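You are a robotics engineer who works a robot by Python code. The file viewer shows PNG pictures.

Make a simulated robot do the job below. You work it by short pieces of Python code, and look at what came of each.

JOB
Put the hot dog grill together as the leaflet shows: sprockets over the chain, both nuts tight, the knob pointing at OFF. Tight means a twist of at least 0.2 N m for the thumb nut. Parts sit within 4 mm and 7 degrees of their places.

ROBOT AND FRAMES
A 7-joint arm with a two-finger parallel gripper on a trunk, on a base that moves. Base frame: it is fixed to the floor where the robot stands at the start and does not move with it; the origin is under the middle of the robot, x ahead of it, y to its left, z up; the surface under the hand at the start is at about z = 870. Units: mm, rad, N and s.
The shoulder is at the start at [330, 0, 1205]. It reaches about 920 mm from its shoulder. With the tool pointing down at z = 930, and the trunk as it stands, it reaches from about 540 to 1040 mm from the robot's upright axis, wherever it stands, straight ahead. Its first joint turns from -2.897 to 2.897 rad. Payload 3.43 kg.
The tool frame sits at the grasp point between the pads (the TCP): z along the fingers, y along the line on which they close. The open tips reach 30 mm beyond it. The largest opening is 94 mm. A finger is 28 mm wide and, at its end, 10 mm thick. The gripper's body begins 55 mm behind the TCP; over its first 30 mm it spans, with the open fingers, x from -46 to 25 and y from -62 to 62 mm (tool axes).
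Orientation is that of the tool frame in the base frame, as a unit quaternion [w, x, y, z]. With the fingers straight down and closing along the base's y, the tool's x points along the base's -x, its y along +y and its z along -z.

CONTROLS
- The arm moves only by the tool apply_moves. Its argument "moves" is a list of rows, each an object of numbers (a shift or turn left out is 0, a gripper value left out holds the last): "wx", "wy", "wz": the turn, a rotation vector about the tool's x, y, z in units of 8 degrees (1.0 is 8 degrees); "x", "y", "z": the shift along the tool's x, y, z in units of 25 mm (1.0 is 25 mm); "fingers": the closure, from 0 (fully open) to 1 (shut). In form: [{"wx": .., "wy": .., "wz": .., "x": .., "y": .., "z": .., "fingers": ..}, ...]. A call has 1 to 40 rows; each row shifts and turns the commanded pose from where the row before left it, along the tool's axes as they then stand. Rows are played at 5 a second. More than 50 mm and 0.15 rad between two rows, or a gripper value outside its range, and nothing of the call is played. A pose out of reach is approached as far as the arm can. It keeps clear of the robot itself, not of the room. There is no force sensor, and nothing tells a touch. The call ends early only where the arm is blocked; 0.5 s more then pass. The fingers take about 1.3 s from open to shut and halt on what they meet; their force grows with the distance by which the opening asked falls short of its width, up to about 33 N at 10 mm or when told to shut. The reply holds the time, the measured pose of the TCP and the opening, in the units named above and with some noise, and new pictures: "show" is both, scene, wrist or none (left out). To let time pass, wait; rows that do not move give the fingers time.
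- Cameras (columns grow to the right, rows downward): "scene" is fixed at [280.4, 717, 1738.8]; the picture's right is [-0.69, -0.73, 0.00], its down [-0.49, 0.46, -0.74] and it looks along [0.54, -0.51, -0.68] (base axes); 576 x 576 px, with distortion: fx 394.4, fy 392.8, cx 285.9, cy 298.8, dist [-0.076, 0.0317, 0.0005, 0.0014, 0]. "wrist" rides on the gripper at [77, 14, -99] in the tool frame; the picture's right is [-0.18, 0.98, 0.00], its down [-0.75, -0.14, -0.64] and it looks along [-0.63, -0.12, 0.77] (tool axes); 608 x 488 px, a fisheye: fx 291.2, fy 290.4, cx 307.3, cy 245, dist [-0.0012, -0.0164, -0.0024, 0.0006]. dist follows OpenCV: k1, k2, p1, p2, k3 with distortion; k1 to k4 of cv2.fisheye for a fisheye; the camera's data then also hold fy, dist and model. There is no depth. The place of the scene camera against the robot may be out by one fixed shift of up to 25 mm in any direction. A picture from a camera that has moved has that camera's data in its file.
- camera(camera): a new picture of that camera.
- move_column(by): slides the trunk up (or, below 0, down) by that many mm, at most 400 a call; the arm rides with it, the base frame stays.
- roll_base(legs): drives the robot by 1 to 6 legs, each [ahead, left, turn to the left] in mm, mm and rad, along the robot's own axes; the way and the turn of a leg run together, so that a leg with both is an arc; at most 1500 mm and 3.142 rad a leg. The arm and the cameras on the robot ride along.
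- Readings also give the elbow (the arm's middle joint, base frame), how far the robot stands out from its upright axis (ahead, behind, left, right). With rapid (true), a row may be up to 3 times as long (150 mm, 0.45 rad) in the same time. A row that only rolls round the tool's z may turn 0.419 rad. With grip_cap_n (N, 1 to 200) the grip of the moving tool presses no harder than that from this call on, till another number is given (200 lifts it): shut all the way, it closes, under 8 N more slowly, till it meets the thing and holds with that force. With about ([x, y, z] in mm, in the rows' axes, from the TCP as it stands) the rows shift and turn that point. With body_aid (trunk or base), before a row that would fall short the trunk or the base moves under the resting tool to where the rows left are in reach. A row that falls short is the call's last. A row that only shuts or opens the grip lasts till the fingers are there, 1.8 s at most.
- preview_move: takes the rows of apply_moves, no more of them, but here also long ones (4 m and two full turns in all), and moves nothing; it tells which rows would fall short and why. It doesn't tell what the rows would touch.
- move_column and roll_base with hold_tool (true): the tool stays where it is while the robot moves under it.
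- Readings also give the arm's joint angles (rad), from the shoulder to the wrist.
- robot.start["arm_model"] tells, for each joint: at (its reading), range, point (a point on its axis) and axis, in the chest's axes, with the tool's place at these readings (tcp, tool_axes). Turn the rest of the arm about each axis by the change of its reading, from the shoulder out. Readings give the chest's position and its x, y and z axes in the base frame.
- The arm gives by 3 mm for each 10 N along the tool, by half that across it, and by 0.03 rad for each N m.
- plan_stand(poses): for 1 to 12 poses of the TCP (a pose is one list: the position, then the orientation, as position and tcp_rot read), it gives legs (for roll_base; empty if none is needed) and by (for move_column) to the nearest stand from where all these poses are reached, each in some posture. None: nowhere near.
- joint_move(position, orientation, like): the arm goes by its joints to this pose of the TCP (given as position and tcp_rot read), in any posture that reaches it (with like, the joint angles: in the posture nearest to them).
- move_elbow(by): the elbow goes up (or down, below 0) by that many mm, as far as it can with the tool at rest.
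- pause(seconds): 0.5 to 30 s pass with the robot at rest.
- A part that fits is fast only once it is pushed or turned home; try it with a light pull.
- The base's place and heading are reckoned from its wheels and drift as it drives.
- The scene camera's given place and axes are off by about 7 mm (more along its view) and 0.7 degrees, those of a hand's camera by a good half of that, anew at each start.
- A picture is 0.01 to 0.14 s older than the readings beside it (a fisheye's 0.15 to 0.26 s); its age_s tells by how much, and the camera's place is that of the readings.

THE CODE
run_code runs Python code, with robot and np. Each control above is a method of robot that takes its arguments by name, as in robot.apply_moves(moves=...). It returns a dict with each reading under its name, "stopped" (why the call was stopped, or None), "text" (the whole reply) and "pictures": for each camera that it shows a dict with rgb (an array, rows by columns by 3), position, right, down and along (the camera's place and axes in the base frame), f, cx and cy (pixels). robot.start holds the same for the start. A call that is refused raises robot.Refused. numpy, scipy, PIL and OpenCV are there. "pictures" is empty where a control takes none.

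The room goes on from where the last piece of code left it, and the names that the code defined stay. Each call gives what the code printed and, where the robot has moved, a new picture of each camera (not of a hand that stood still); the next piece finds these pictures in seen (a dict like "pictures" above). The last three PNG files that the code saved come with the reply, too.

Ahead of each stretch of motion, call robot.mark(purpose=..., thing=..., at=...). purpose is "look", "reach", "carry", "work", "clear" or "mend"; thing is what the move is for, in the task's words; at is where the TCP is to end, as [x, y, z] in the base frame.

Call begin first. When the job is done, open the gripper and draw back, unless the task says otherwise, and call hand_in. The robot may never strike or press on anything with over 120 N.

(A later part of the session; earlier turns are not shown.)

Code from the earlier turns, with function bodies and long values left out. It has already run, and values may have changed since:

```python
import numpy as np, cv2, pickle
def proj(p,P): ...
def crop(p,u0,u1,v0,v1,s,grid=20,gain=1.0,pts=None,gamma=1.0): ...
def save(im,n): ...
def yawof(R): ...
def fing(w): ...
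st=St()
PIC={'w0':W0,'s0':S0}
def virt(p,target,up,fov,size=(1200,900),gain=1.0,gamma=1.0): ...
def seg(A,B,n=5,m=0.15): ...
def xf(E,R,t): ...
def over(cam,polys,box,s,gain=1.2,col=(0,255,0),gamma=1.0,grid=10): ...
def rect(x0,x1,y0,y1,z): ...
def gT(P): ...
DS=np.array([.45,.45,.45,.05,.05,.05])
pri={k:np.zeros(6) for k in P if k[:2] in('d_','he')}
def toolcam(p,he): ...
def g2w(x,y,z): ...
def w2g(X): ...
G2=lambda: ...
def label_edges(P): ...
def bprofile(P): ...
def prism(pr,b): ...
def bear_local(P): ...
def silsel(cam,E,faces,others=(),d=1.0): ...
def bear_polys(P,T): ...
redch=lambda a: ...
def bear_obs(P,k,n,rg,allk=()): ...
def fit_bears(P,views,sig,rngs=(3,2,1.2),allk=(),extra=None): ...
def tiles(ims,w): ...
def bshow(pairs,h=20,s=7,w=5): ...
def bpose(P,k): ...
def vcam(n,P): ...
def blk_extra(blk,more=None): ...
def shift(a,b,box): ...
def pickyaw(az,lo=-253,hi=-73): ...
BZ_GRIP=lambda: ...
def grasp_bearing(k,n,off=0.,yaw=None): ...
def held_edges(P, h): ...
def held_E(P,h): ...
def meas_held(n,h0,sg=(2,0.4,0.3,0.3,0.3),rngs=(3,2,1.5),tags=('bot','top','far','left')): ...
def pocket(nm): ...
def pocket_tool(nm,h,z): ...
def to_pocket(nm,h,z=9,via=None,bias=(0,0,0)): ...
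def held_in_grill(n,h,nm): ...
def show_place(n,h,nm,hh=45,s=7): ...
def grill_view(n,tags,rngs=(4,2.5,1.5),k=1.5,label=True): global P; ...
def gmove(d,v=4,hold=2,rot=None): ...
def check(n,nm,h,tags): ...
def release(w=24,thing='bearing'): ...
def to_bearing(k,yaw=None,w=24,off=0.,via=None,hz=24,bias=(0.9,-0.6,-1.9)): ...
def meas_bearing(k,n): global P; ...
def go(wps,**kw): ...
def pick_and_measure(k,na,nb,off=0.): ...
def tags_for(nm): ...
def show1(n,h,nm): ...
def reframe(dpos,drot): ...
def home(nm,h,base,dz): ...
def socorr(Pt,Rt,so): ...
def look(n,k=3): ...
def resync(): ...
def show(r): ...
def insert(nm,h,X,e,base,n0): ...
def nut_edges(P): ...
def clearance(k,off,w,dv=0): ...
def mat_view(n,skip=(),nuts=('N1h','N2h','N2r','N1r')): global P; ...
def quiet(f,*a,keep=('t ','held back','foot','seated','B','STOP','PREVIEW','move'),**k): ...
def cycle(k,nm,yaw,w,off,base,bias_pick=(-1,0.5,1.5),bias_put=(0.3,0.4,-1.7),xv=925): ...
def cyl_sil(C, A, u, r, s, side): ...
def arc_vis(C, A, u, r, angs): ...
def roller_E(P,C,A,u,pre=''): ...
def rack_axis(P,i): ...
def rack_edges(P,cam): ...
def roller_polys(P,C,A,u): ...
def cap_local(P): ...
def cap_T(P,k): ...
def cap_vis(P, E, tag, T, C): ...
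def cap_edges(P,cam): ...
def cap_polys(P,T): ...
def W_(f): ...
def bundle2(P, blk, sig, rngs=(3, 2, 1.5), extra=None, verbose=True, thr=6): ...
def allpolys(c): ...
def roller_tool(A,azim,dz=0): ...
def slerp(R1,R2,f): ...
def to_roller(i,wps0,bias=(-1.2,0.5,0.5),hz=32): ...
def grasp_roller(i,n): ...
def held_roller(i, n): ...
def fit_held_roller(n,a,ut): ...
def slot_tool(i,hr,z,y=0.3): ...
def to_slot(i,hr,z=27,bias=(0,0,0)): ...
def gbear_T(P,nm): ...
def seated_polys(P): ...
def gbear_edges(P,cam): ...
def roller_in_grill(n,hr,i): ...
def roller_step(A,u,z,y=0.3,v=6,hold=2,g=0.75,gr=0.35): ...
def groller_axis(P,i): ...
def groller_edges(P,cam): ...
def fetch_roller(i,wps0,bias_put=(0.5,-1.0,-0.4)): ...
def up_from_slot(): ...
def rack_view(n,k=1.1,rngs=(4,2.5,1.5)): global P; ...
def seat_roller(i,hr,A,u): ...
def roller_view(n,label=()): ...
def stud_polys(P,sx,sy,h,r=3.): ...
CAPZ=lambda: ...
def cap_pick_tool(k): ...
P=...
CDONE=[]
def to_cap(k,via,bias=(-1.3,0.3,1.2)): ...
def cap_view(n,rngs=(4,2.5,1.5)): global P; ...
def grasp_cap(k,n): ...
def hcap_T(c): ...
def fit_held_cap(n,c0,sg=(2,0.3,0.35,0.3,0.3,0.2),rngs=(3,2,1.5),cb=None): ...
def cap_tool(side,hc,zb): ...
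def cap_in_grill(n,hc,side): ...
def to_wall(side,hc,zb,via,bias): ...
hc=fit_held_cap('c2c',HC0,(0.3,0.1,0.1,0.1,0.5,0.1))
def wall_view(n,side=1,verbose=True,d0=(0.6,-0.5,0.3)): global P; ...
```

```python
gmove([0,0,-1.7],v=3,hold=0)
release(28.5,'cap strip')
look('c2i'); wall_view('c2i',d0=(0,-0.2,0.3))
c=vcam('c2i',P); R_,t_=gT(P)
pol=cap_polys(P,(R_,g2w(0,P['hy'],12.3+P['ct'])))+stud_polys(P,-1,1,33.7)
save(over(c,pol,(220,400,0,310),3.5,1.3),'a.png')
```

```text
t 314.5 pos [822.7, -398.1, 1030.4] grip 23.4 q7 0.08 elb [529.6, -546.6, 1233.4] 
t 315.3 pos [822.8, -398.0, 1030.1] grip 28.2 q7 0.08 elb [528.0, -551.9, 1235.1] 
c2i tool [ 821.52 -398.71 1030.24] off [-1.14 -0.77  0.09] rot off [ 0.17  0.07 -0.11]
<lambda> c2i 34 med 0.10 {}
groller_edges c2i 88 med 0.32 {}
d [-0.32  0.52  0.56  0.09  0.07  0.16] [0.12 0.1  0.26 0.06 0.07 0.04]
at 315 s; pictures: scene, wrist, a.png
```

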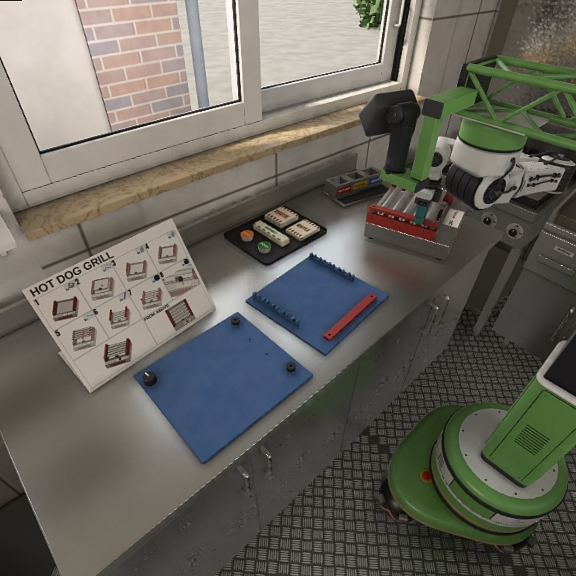

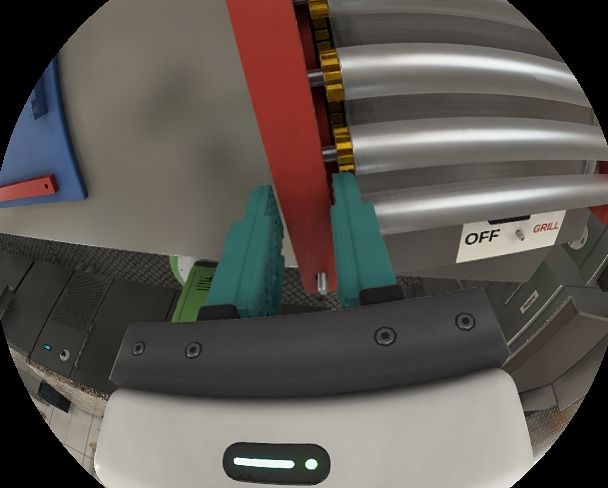

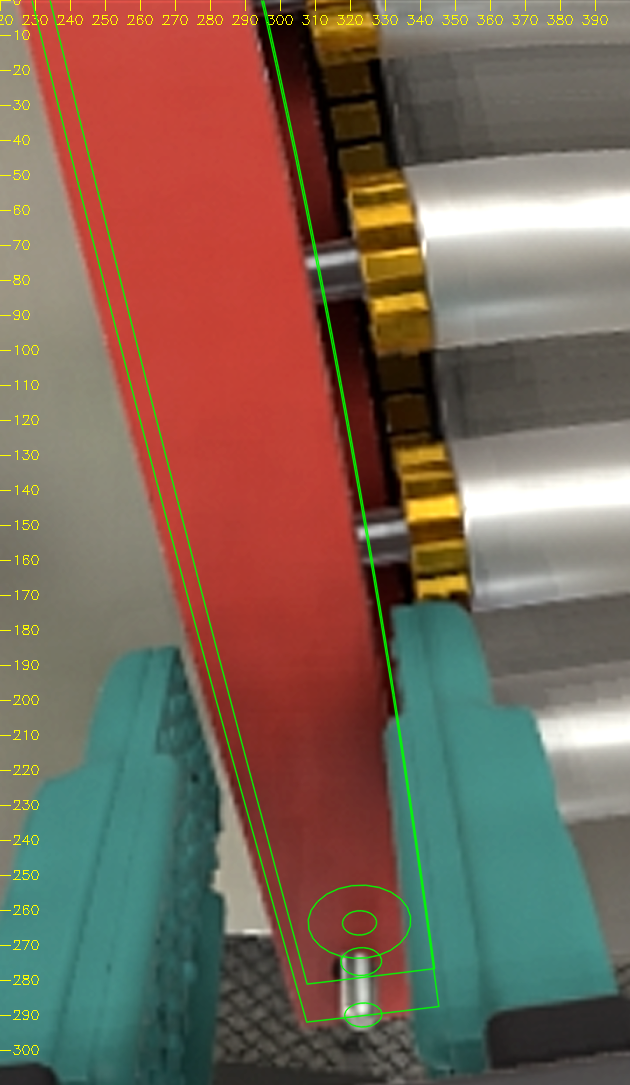

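```python
p0=st.p.copy()
tgt,R=cap_pick_tool('C1'); print(tgt,yawof(R))
via=[(p0+[0,0,14],0,16),(p0+[-2,8,42],0,30),(np.array([812,-320,1078.]),0.2),(np.array([795,-215,1035.]),0.55),(np.array([778,-110,992.]),0.88)]
w=fing(32); b=np.array((-1.3,0.3,1.2)); t2=tgt-b
wps=[(X,slerp(st.R,R,f),w)+tuple(sp) for X,f,*sp in via]+[(t2+[14,-14,55],R,w),(t2+[0,0,32],R,w,22),(t2+[0,0,22],R,w,12)]
r=go(wps,preview=True)
print(PIC['c2a']['off'],PIC['c2b']['off'],P['d_c2a'])
```

```text
[753.49 -25.93 912.79] -85.29775344469729
16 rows: would fall short: row 7, 8, 9 (row 7: joint 4 at its end (1 is at the shoulder); short by 16.0 mm and 0.07 rad; another posture of the arm reaches the last pose; with body_aid the robot looks for a place from which the rows are in reach)
[-0.05  0.46  0.38] [-0.39 -1.33 -0.34] [ 0.36 -1.15 -0.83 -0.01 -0.01  0.03]
at 315 s; pictures: scene, wrist
```

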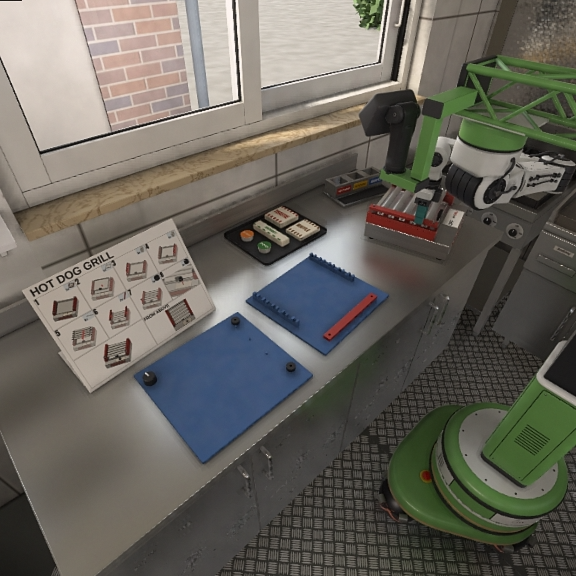

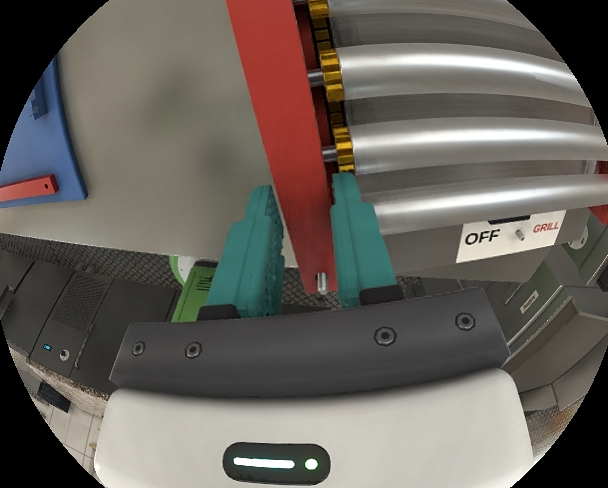

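```python
via=[(p0+[0,0,14],0,16),(p0+[1,8,38],0,30),(np.array([842,-320,1068.]),0.2),(np.array([850,-215,1028.]),0.55),(np.array([818,-105,986.]),0.88)]
to_cap('C1',via,bias=(-0.9,-0.1,0.4))
look('c1a'); cap_view('c1a')
c=vcam('c1a',P); save(over(c,cap_polys(P,cap_T(P,'C1')),(200,420,0,320),3.2,1.2),'a.png')
Pt,Rt=c['tool']; tgt,R=cap_pick_tool('C1'); print(tgt-Pt,yawof(R)-yawof(Rt))
```

```text
t 319.2 pos [753.5, -26.9, 936.2] grip 32.2 q7 0.305 elb [909.1, -317.2, 1130.3] 
c1a tool [754.02 -26.9  935.95] off [-0.37 -1.07  1.56] rot off [0.09 0.17 0.06]
cap_edges c1a 45 med 0.24 {}
d [ 0.44 -0.62 -1.03 -0.01 -0.    0.07] [0.08 0.35 0.36]
[ -0.97   1.59 -22.13] -0.1323411476458034
at 319 s; pictures: scene, wrist, a.png
```

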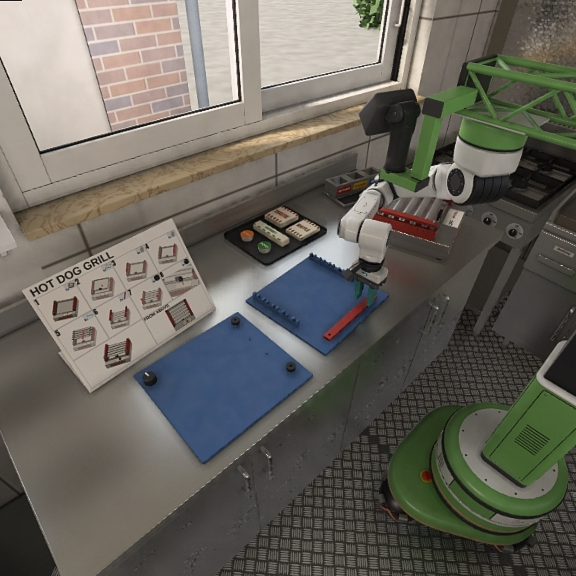

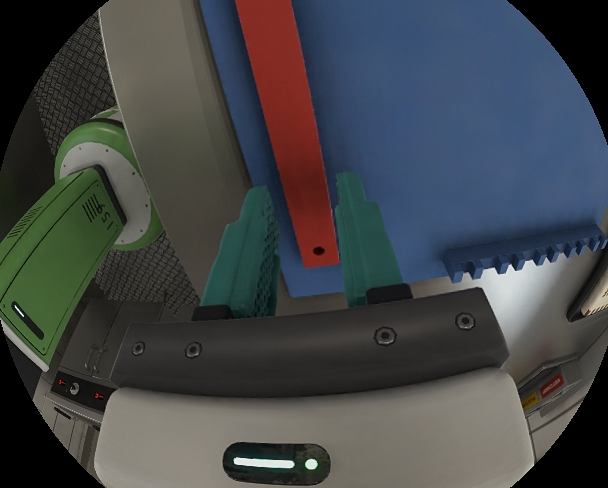

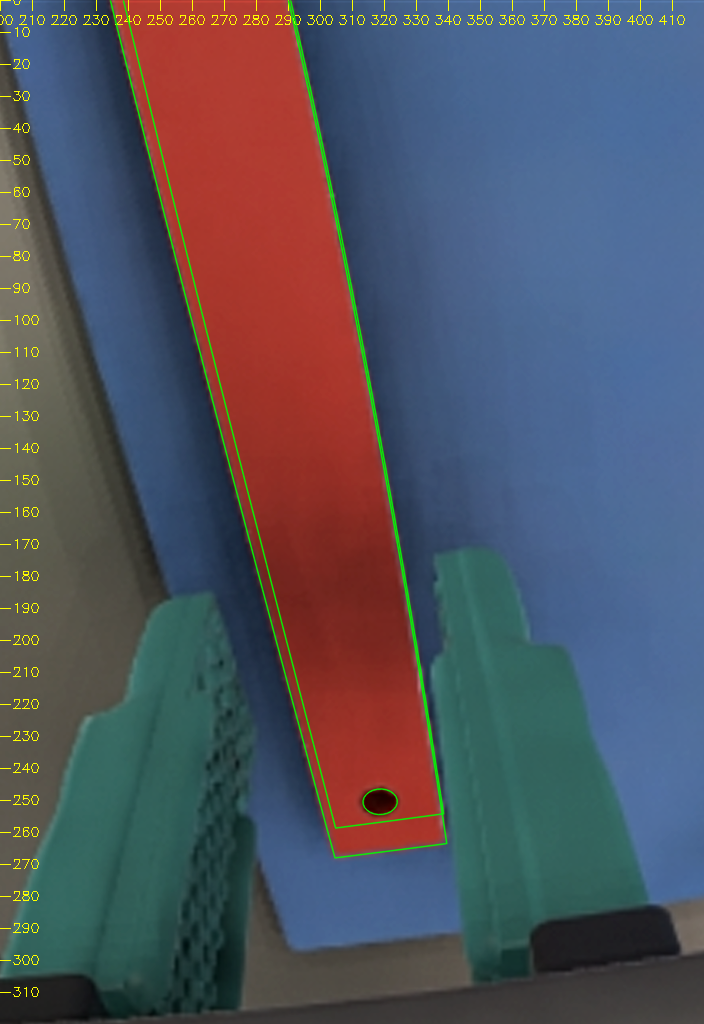

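```python
grasp_cap('C1','c1a')
look('c1b'); CDONE.append('C1')
zr=PIC['c1b']['tp'][0][2]-P['cz']; print('z by readings',zr)
hcA=hc.copy()
hc=fit_held_cap('c1b',[-48,0,zr,0.2,0.12,0],(2,0.2,0.02,0.2,0.02,0.1))
hcb=fit_held_cap('c1b',[-48,0,22.95,0.2,0.12,0],(2,0.2,0.02,0.2,0.02,0.1))
hcc=fit_held_cap('c1b',[-48,0,22.95,0.2,0.12,0],(2,0.3,1,0.3,0.02,0.1))
print('first cap for comparison'); _=fit_held_cap('c2b',[-48,0,22.95,0.2,0.12,0],(2,0.3,1,0.3,0.02,0.1)); print(PIC['c2b']['tp'][0][2]-P['cz'])
cam=toolcam(PIC['c1b'],P['he']); save(over(cam,cap_polys(P,hcap_T(hc)),(200,420,0,320),3.2,1.2),'a.png')
```

```text
move [ -0.97   1.59 -22.64] dyaw -0.13
t 320.4 pos [751.7, -24.4, 912.1] grip 32.2 q7 0.29 elb [906.6, -320.0, 1122.6] 
t 321.2 pos [751.8, -24.4, 911.8] grip 23.4 q7 0.29 elb [904.1, -317.0, 1122.3] 
c1b tool [752.76 -24.88 911.78] off [-0.67 -0.64  0.03] rot off [0.09 0.11 0.17]
z by readings 22.38900258810179
held cap [-49.71   0.02  22.39   0.2    0.12   0.01] [0.15 0.06 0.02 0.06 0.02 0.1 ] {'endm': (4, -0.09), 'holem': (12, -0.2), 'sidem': (7, -0.42), 'sidep': (14, 0.28)}
held cap [-50.34  -0.07  22.95   0.19   0.12   0.01] [0.15 0.06 0.02 0.06 0.02 0.1 ] {'endm': (4, -0.05), 'holem': (12, -0.21), 'sidem': (7, -0.66), 'sidep': (14, 0.32)}
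held cap [-48.7    0.16  21.49   0.19   0.12   0.  ] [0.48 0.09 0.41 0.05 0.02 0.1 ] {'endm': (4, -0.17), 'holem': (12, -0.15), 'sidem': (7, -0.19), 'sidep': (14, 0.1)}
first cap for comparison
held cap [-46.99   0.13  22.16   0.31   0.12  -0.  ] [0.48 0.09 0.42 0.06 0.02 0.1 ] {'endm': (4, -0.29), 'holem': (12, -0.34), 'sidem': (7, -0.13), 'sidep': (13, 0.05)}
23.095412262095465
at 321 s; pictures: scene, wrist, a.png
```

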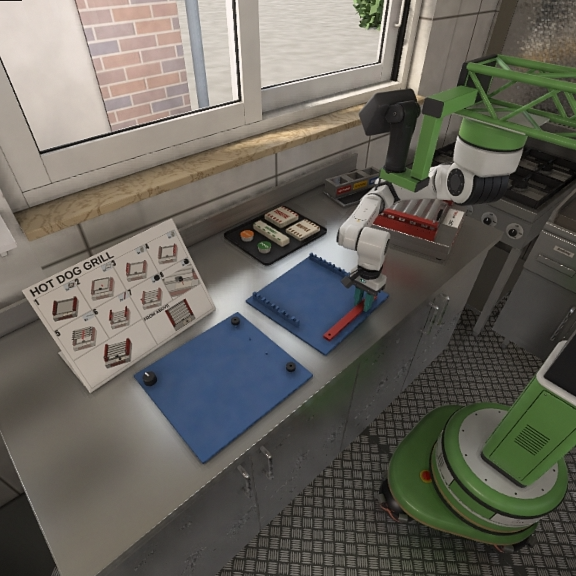

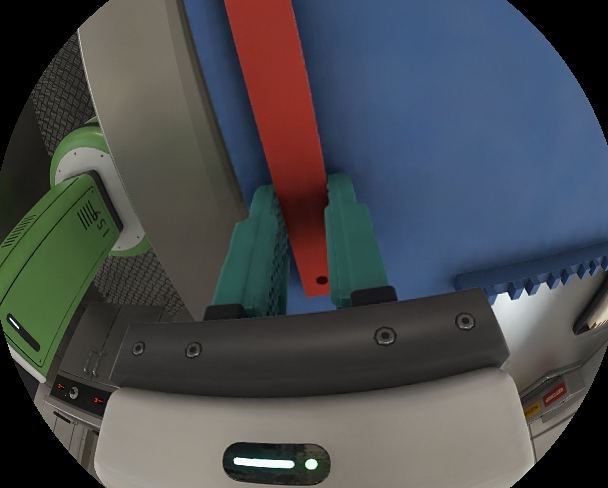

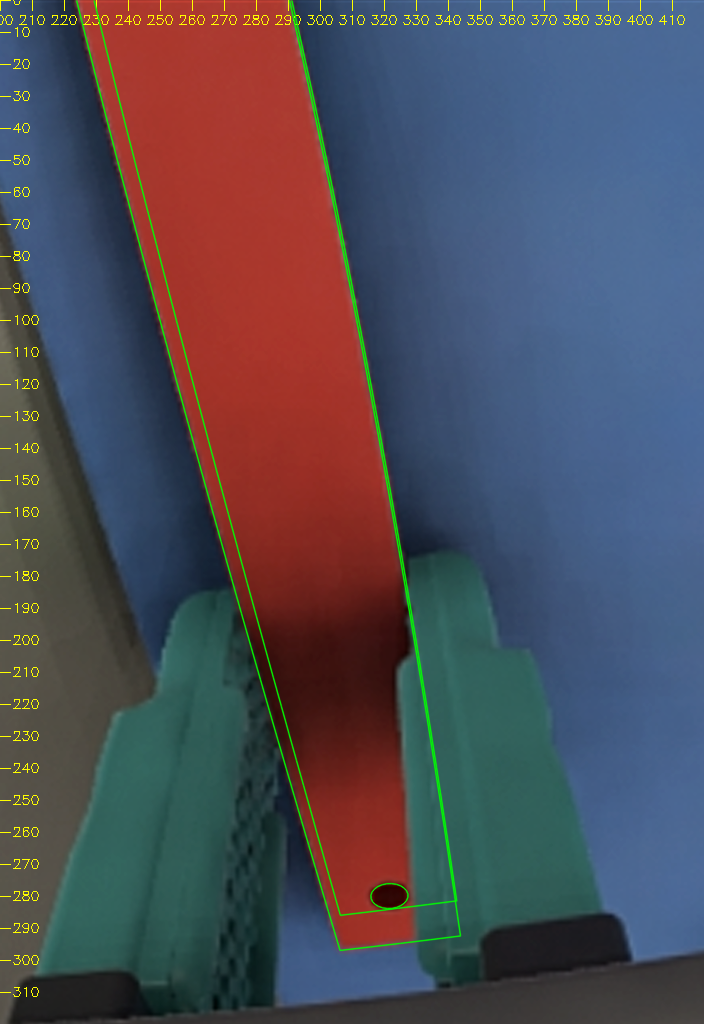

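```python
hc=np.array([-49.6,0.04,22.26,0.22,0.12,0.01])
for n in ['b4d','b5c','b6c','b7c','b8i','b9d','b10c','b1c','b2c','b3c']:
    if n in PIC and 'off' in PIC[n]: print(n,PIC[n]['cmd'][0].round(0),PIC[n]['off']+P['d_'+n][:3])
via=[(np.array([820,-105,990.]),0.15),(np.array([853,-215,1040.]),0.45),(np.array([862,-330,1084.]),0.7),(np.array([885,-500,1090.]),0.97)]
to_wall(-1,hc,39.5,via,(-0.6,-0.8,0.3))
look('c1c')
hc=fit_held_cap('c1c',hc,(2,0.2,0.02,0.2,0.02,0.1)); F,B=cap_in_grill('c1c',hc,-1)
c=vcam('c1c',P)
pol=[xf(rect(P['lx0'],P['lx1'],P['ly0'],P['ly1'],P['lz']),*gT(P))]
for i in (1,2,3): pol+=roller_polys(P,c['position'],*groller_axis(P,i))
pol+=stud_polys(P,-1,1,33.7)+stud_polys(P,-1,-1,33.7)+cap_polys(P,(gT(P)[0],g2w(0,P['hy'],12.3+P['ct'])))
Pt,Rt=c['tool']; Rh,th=hcap_T(hc); pol+=cap_polys(P,(Rt@Rh,Rt@th+Pt))
save(over(c,pol,(0,400,0,320),3.3,1.1),'a.png')
```

```text
b4d [ 889. -680. 1033.] [ 0.21 -0.35 -0.23]
b5c [ 965. -657. 1035.] [-1.19  0.22 -2.08]
b6c [1006. -644. 1035.] [ 0.01 -0.32 -1.05]
b7c [1039. -634. 1035.] [ 1.03  0.15 -0.55]
b3c [ 918. -671. 1034.] [ 0.44  0.41 -1.68]
t 326.3 pos [911.6, -673.2, 1054.8] grip 23.4 q7 -0.735 elb [602.5, -564.3, 1277.3] 
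c1c tool [ 909.54 -674.01 1055.57] off [ 0.79 -0.87 -0.03] rot off [0.04 0.1  0.03]
held cap [-49.59   0.03  22.26   0.24   0.12   0.01] [0.16 0.06 0.02 0.06 0.02 0.1 ] {'endm': (3, -0.28), 'holem': (12, -0.2), 'sidem': (7, -0.38), 'sidep': (13, 0.15)}
front hole [ 1.28 -0.44 39.24] back hole [ 1.28 -0.41 38.93]
at 326 s; pictures: scene, wrist, a.png
```

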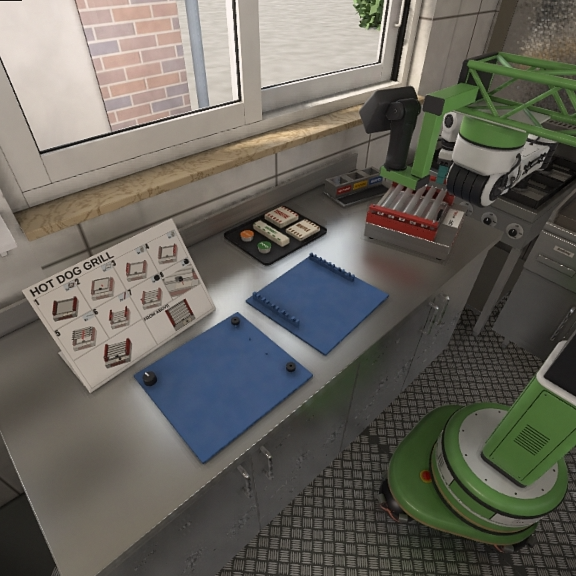

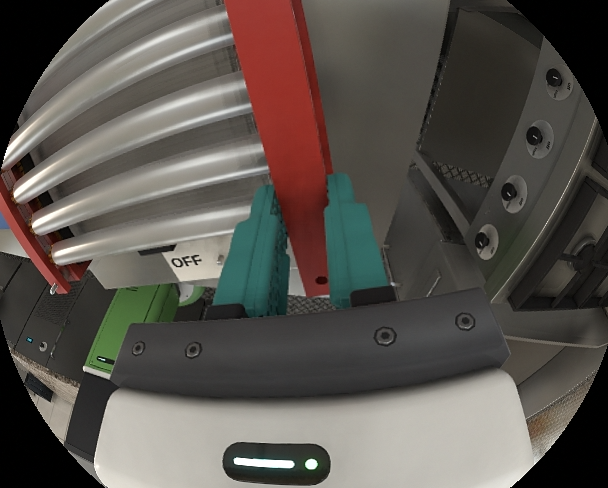

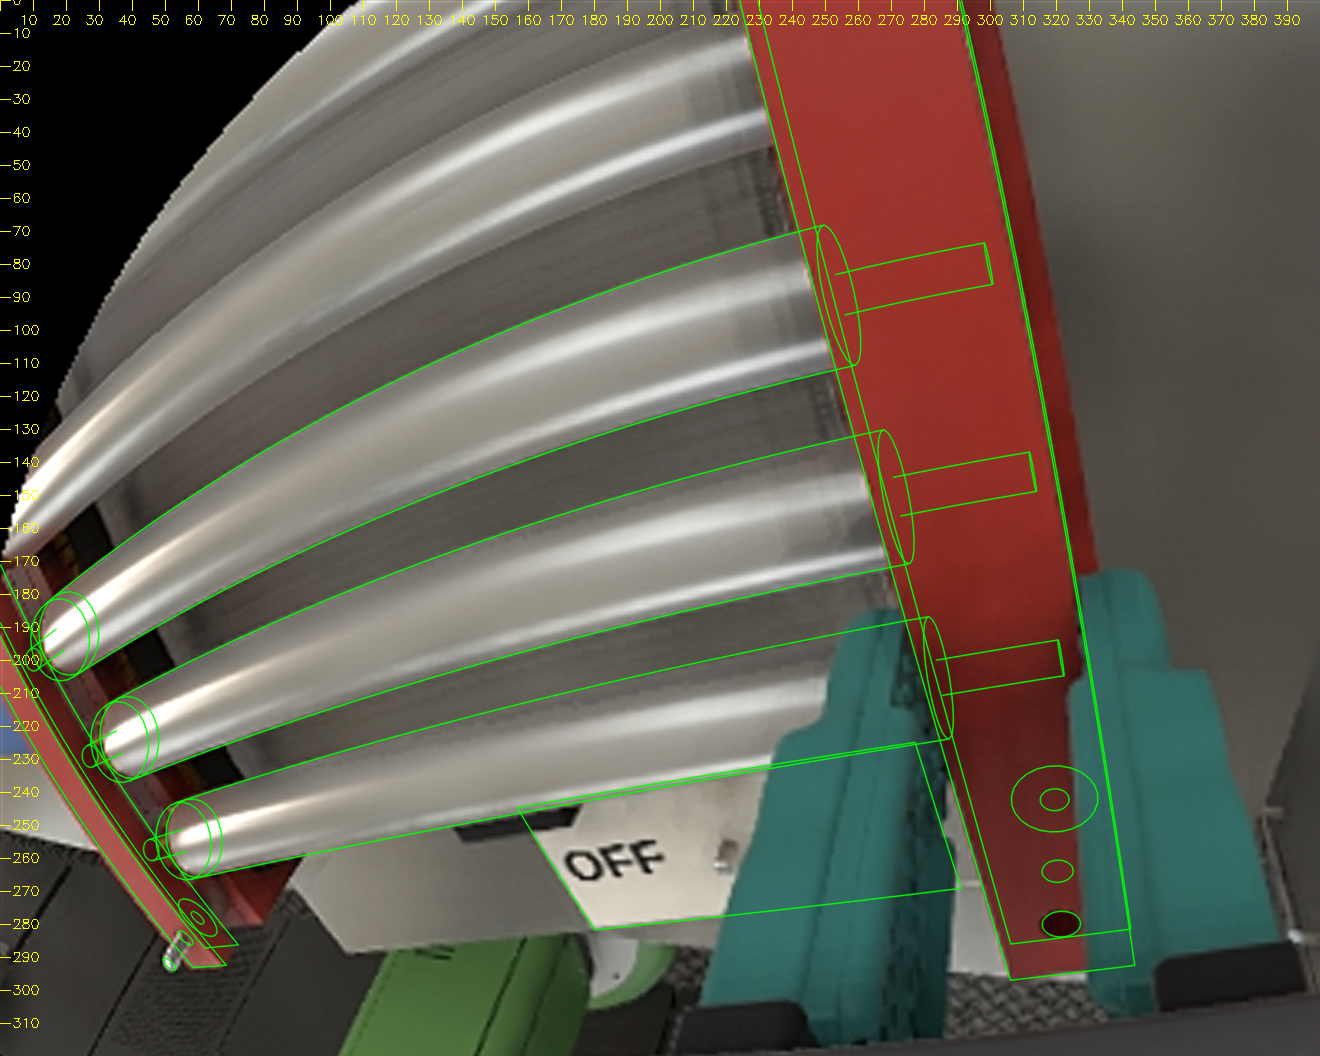

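```python
def wRo_edges(P,cam):
    e=seg([-52,-P['hy']-P['ww'],0],[30,-P['hy']-P['ww'],0],16,0); return xf(e,*gT(P)),np.array(['wRo']*len(e))
def rwall_view(n,verbose=True,d0=(0.2,-0.2,0.2),usewall=True):
    global P
    pri['d_'+n]=np.r_[d0,0,0,0.]; P['d_'+n]=pri['d_'+n].copy()
    blk=[(W_(label_edges),n,['ll','lf'],0.5,None),(groller_edges,n,(lambda t:t[1:] in('body',) and t[0] in '123'),0.7,None)]
    if usewall: blk+=[(wRo_edges,n,['wRo'],0.5,None)]
    P,sd=bundle2(P,blk,{'d_'+n:DS*np.array([1.6,1.6,1.6,2,2,2])},(2.5,2,1.5),verbose=verbose)
    print('d',P['d_'+n],sd['d_'+n])
rwall_view('c1c',usewall=False); F,B=cap_in_grill('c1c',hc,-1)
rwall_view('c1c'); F,B=cap_in_grill('c1c',hc,-1)
c=vcam('c1c',P); pol=[np.array([g2w(-95,-P['hy']-P['ww'],0),g2w(95,-P['hy']-P['ww'],0)])]
save(np.hstack([over(c,pol,(285,355,10,180),6,1.6,gamma=0.8),over(c,[],(285,355,10,180),6,1.6,gamma=0.8)]),'a.png')
```

```text
<lambda> c1c 15 med 0.13 {}
groller_edges c1c 100 med 0.12 {}
d [ 0.04 -0.15 -0.07  0.01  0.08  0.02] [0.19 0.37 0.34 0.09 0.08 0.05]
front hole [ 1.24 -0.59 39.23] back hole [ 1.24 -0.5  38.66]
<lambda> c1c 15 med 0.15 {}
groller_edges c1c 101 med 0.14 {}
wRo_edges c1c 16 med 0.18 {}
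d [ 0.03  0.03 -0.08 -0.    0.07  0.04] [0.15 0.13 0.33 0.08 0.08 0.04]
front hole [ 1.28 -0.45 39.21] back hole [ 1.27 -0.25 38.66]
at 326 s; pictures: a.png
```

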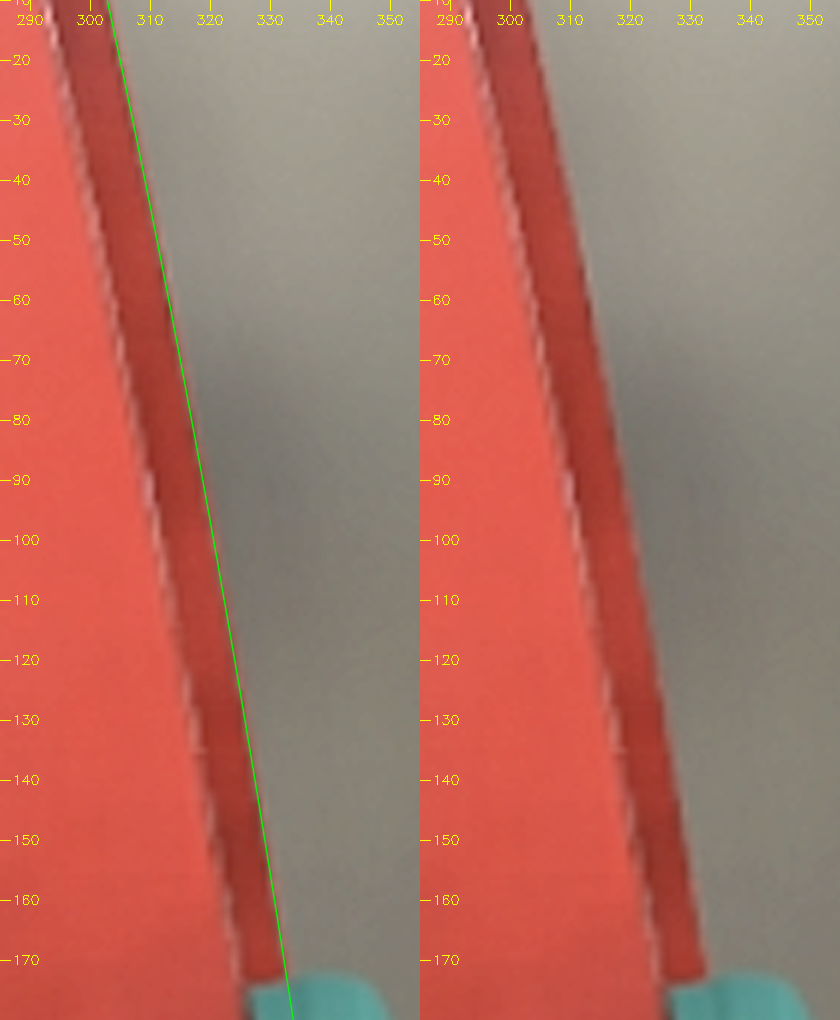

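```python
gmove([-1.1,0.25,-4.0],v=3,hold=2)
look('c1d'); rwall_view('c1d'); F,B=cap_in_grill('c1d',hc,-1)
```

```text
t 327.2 pos [910.2, -673.4, 1051.7] grip 23.4 q7 -0.735 elb [599.2, -562.2, 1272.5] 
c1d tool [ 908.5  -673.46 1050.83] off [ 0.88 -0.24 -0.78] rot off [ 0.11  0.09 -0.02]
<lambda> c1d 15 med 0.06 {}
groller_edges c1d 101 med 0.16 {}
wRo_edges c1d 16 med 0.12 {}
d [-0.61 -0.4   0.62  0.08  0.04  0.08] [0.14 0.12 0.32 0.08 0.08 0.04]
front hole [-0.25  0.24 35.1 ] back hole [-0.25  0.41 34.83]
at 327 s; pictures: scene, wrist
```

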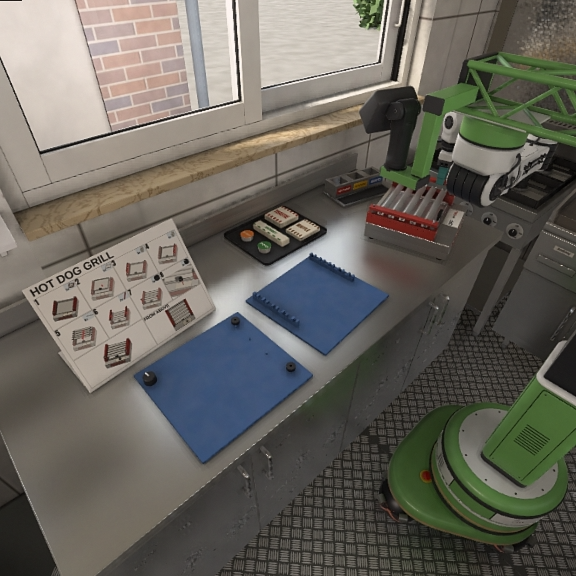

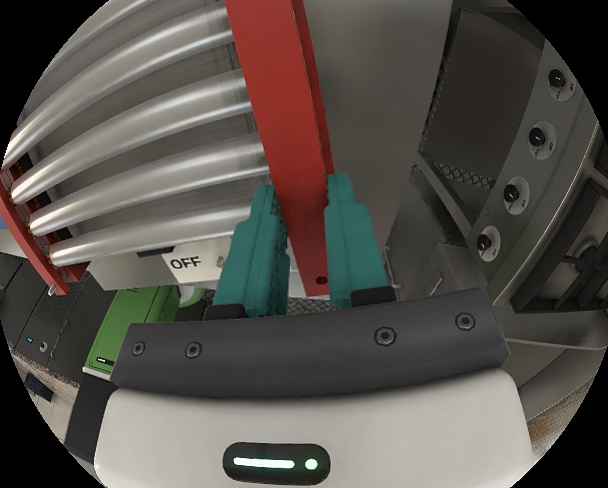

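```python
gmove([0.1,-0.1,-4.5],v=2.5,hold=2)
look('c1e'); rwall_view('c1e',verbose=False); _=fit_held_cap('c1e',hc,(2,0.3,0.35,0.3,0.5,0.1)); _=fit_held_cap('c1d',hc,(2,0.3,0.35,0.3,0.5,0.1)); F,B=cap_in_grill('c1e',hc,-1)
if F[2]<31.6:
    gmove([0,0,-7],v=3,hold=2)
    look('c1f'); rwall_view('c1f',verbose=False); _=fit_held_cap('c1f',hc,(2,0.3,0.35,0.3,0.5,0.1)); F,B=cap_in_grill('c1f',hc,-1)
    save(np.hstack([crop(PIC[n],290,350,230,310,9,10,1.6) for n in('c1e','c1f')]),'a.png')
```

```text
t 328.1 pos [910.8, -673.8, 1047.0] grip 23.4 q7 -0.738 elb [601.9, -560.1, 1270.9] 
c1e tool [ 908.27 -674.78 1046.85] off [ 0.52 -1.5  -0.25] rot off [ 0.12  0.15 -0.02]
d [-0.12  0.51  0.72  0.08  0.02  0.07] [0.14 0.11 0.32 0.08 0.08 0.04]
held cap [-50.06   0.08  22.17   0.28   0.7    0.01] [0.54 0.08 0.29 0.08 0.32 0.1 ] {'endm': (3, -0.23), 'holem': (12, -0.21), 'sidem': (7, -0.23), 'sidep': (14, -0.12)}
held cap [-50.01   0.07  22.13   0.29   0.66   0.01] [0.53 0.08 0.29 0.08 0.32 0.1 ] {'endm': (3, -0.16), 'holem': (12, -0.2), 'sidem': (7, -0.25), 'sidep': (14, -0.04)}
front hole [-0.14 -0.22 31.26] back hole [-0.14 -0.07 30.87]
t 329.2 pos [911.6, -673.8, 1040.9] grip 23.4 q7 -0.74 elb [602.8, -561.6, 1266.5] 
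c1f tool [ 909.08 -674.19 1040.46] off [ 1.33 -0.9   0.35] rot off [0.06 0.15 0.04]
d [-1.   -0.13  0.41  0.05  0.01  0.06] [0.14 0.1  0.3  0.08 0.08 0.04]
held cap [-48.97   0.19  21.9    0.21   0.6    0.02] [0.54 0.08 0.29 0.08 0.33 0.1 ] {'endm': (3, 0.38), 'holem': (10, 0.37), 'sidem': (7, -0.22), 'sidep': (14, 0.18)}
front hole [-0.23 -0.33 24.56] back hole [-0.23 -0.01 24.14]
at 329 s; pictures: scene, wrist, a.png
```

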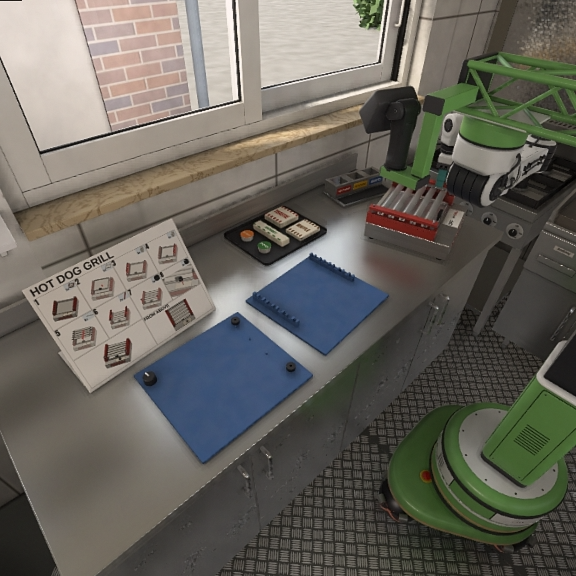

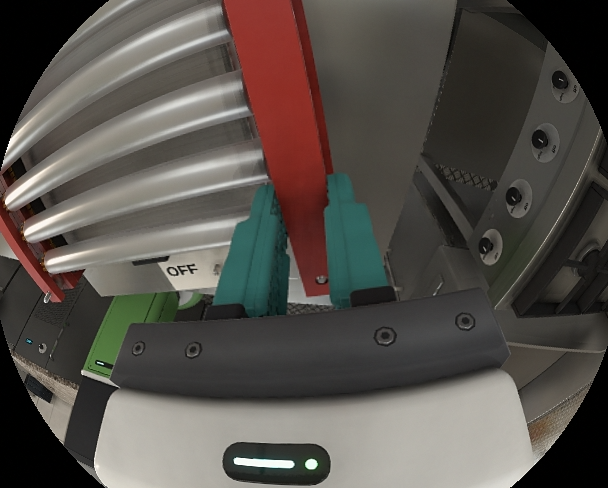

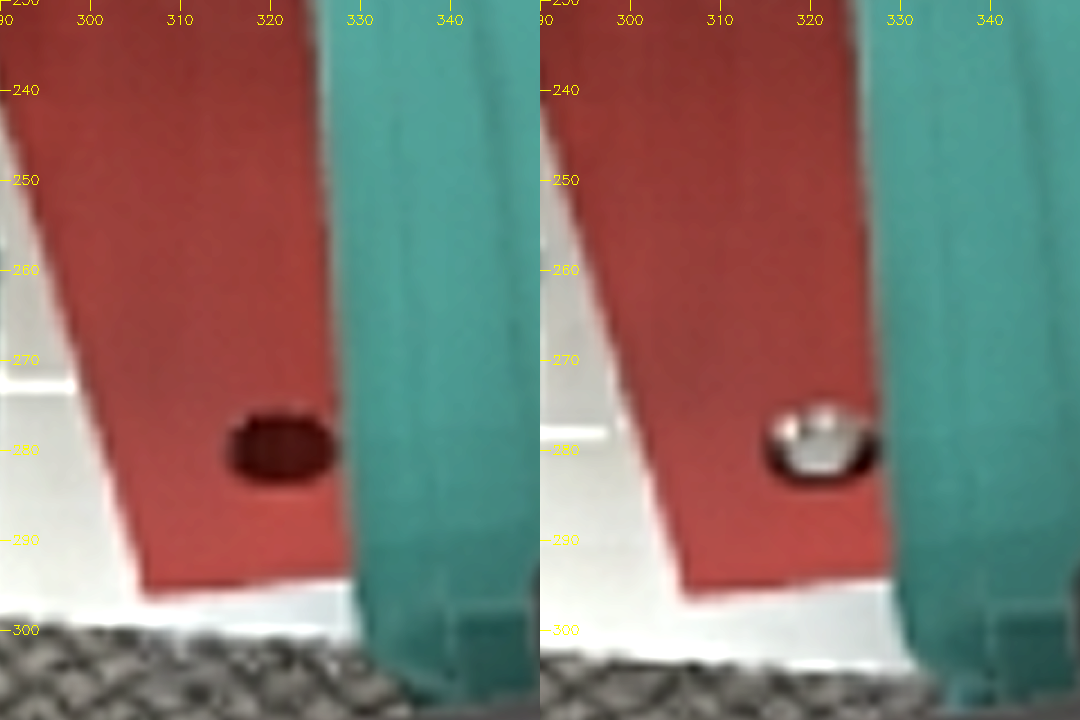

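```python
gmove([0.15,0.1,-9.5],v=3.5,hold=2)
look('c1g'); rwall_view('c1g',verbose=False); _=fit_held_cap('c1g',hc,(0.1,0.3,0.35,0.3,0.5,0.1)); F,B=cap_in_grill('c1g',hc,-1)
if F[2]<16.2 and abs(_[4]-0.6)<0.6:
    release(28.5,'cap strip')
    look('c1h'); rwall_view('c1h',verbose=False)
    c=vcam('c1h',P); R_,t_=gT(P)
    pol=cap_polys(P,(R_,g2w(0,-P['hy'],12.3+P['ct'])))+stud_polys(P,-1,-1,33.7)
    save(over(c,pol,(200,400,0,320),3.5,1.3),'a.png')
```

```text
t 330.3 pos [910.0, -674.3, 1030.5] grip 23.4 q7 -0.744 elb [600.9, -559.6, 1265.3] 
c1g tool [ 908.25 -674.38 1030.92] off [ 0.39 -1.23  0.31] rot off [0.13 0.17 0.04]
d [-0.27 -0.21 -0.    0.03  0.    0.05] [0.13 0.09 0.29 0.08 0.08 0.04]
held cap [-49.58   0.11  22.01   0.21   0.6    0.02] [0.1  0.07 0.21 0.07 0.22 0.1 ] {'endm': (3, 0.17), 'holem': (8, -0.19), 'sidem': (7, -0.16), 'sidep': (14, 0.09)}
front hole [-0.4  -0.52 14.62] back hole [-0.4  -0.24 14.17]
t 331.3 pos [910.2, -674.7, 1030.5] grip 28.1 q7 -0.744 elb [600.9, -559.6, 1265.3] 
c1h tool [ 908.43 -674.87 1030.92] off [ 0.57 -1.73  0.31] rot off [ 0.1   0.14 -0.  ]
d [-0.22 -0.22  0.13  0.06  0.    0.11] [0.13 0.09 0.3  0.08 0.08 0.04]
at 331 s; pictures: scene, wrist, a.png
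```

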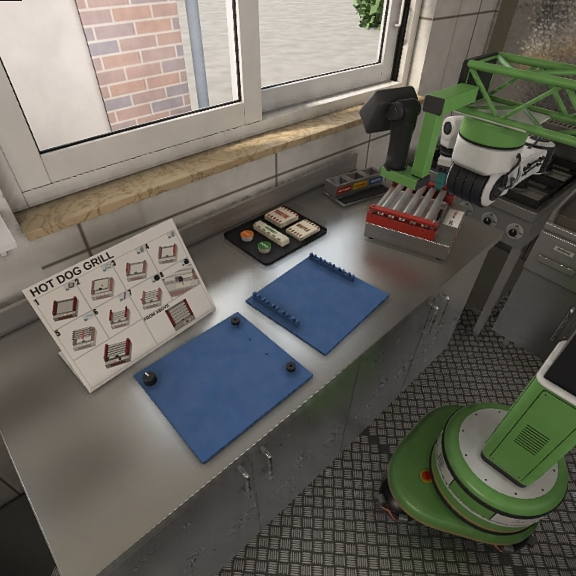

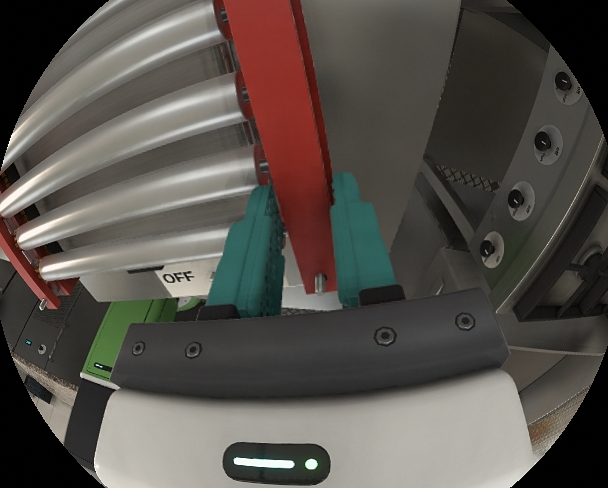

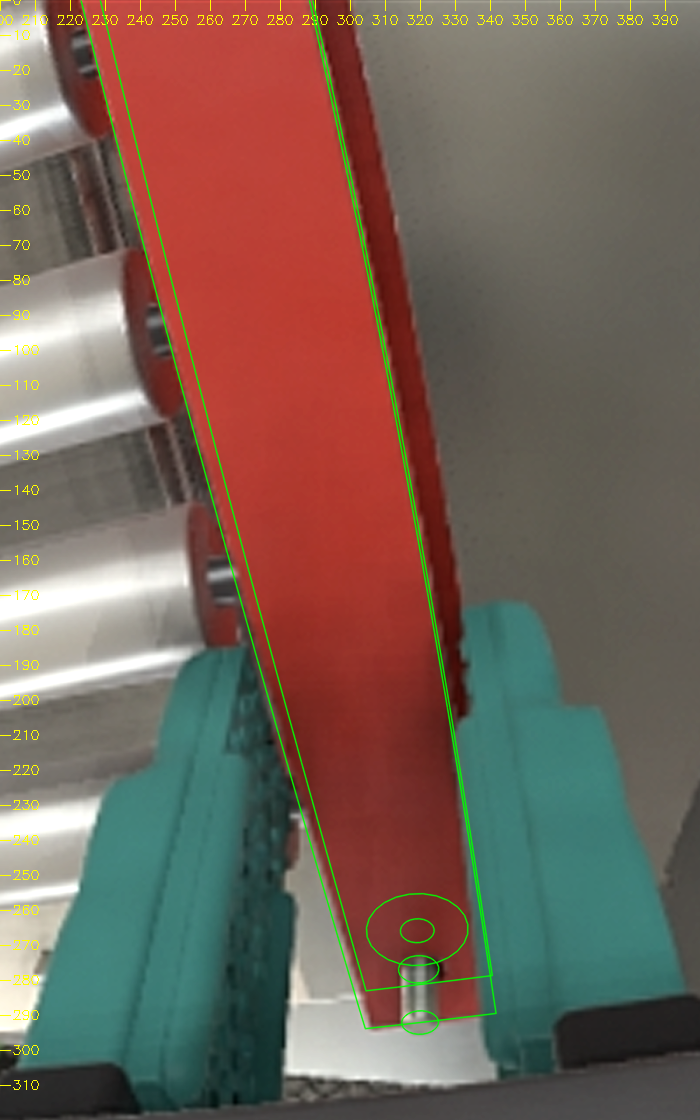

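```python
def vis(X,names=None):
    out=[]
    for n,p in PIC.items():
        if 'tp' not in p or p.get('model')!='fisheye': continue
        c=vcam(n,P); d=np.array(X)-c['position']
        if d@c['along']<0: continue
        u,v=proj(c,X)
        if 8<u<600 and 8<v<480 and p['mask'][int(v),int(u)]: out.append((round(np.linalg.norm(d)),n,int(u),int(v),round(np.degrees(np.arcsin(-d[2]/np.linalg.norm(d)))),round(np.degrees(np.arctan2(d[1],d[0])))))
    return sorted(out)
for k,X in (('N1',[731.5,300.4,890]),('N2',[961.6,304.7,890]),('knob',[949,587,890]),('leaf',[1080,500,950]),('shaft',g2w(-153,-40,-35))):
    print(k,vis(X)[:14])
```

```text
N1 [(199, 'b5b', 63, 155, 40, -151), (216, 'b5a', 83, 142, 44, -151), (282, 'b4b', 134, 317, 27, -170), (283, 'b9a', 547, 122, 43, -110), (293, 'b4a', 137, 299, 30, -170), (322, 'w6', 589, 262, 23, -126), (345, 'w5', 558, 235, 31, -128), (363, 'w7', 547, 211, 36, -127), (399, 'w4', 432, 247, 44, -156), (513, 'w0', 410, 126, 65, 42)]
N2 [(136, 'b4b', 339, 133, 71, -112), (144, 'b3b', 236, 163, 62, -23), (145, 'b6b', 154, 16, 61, 40), (154, 'b4a', 328, 119, 74, -117), (166, 'b6a', 177, 9, 65, 38), (169, 'b3a', 247, 150, 66, -21), (175, 'b5b', 440, 223, 47, -36), (183, 'b2b', 127, 203, 44, -62), (192, 'b5a', 427, 200, 52, -36), (200, 'b2a', 143, 184, 49, -63), (300, 'w4', 436, 66, 66, -106), (389, 'b8b', 532, 335, 19, -73), (500, 'w1', 406, 103, 68, 49)]
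knob [(141, 'b1b', 168, 68, 64, 163), (164, 'b1a', 190, 63, 68, 164), (172, 'b8b', 528, 106, 48, -37), (187, 'w5', 204, 11, 70, 56), (190, 'b8a', 511, 99, 51, -38), (215, 'b2b', 580, 146, 36, 73), (229, 'b2a', 558, 128, 41, 74), (290, 'b3b', 598, 220, 26, 79), (305, 'b3a', 579, 209, 30, 78), (325, 'w4', 159, 128, 58, 105), (354, 'b6b', 20, 266, 21, 83), (361, 'b6a', 27, 245, 25, 83), (637, 'w1', 536, 99, 47, 76), (739, 'w0', 520, 212, 39, 49)]
leaf [(120, 'b1b', 562, 203, 34, -44), (136, 'b1a', 529, 171, 42, -44), (577, 'w1', 514, 173, 45, 54), (737, 'w0', 490, 276, 33, 34)]
shaft [(217, 'r1e', 216, 222, 38, -104), (224, 'r1d', 216, 212, 40, -104), (230, 'r1c', 219, 200, 42, -104), (233, 'w8', 257, 206, 56, -102), (235, 'r2e', 169, 232, 34, -114), (243, 'r2c', 174, 216, 38, -115), (254, 'b4home', 202, 271, 40, 159), (258, 'b4in0', 205, 265, 41, 159), (258, 'r3e', 132, 238, 31, -122), (263, 'b4d', 207, 260, 43, 159), (265, 'r3c', 136, 226, 33, -122), (270, 'r1f', 222, 180, 46, -105), (272, 'b3home', 216, 294, 37, 164), (273, 'c1g', 214, 276, 40, 162)]
at 331 s; pictures: none, as the robot has not moved
```

```python
def vv(n,X,mm=55,sz=400,gain=1.6,gamma=0.6):
    c=vcam(n,P); d=np.linalg.norm(np.array(X)-c['position']); im=virt(c,X,np.array([0,0,1.]),np.degrees(2*np.arctan(mm/2/d)),(sz,sz),gain,gamma); cv2.putText(im,n,(5,20),0,0.6,(255,255,0),1); return im
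save(tiles([vv(n,[961.6,304.7,889],45) for n in('b4b','b3b','b5b','b2b','b2a','b8b')],3),'a.png')
save(tiles([vv(n,[949,587,891],60) for n in('b1b','b1a','b8b','w5','b8a','b2b','b2a','b3b','b3a')],3),'b.png')
save(tiles([vv(n,g2w(-153,-40,-33),36,gain=1.0,gamma=1) for n in('r1e','r1d','w8','r2e','b4home','c2h')],3),'c.png')
```

```text
at 331 s; pictures: a.png, b.png, c.png
```

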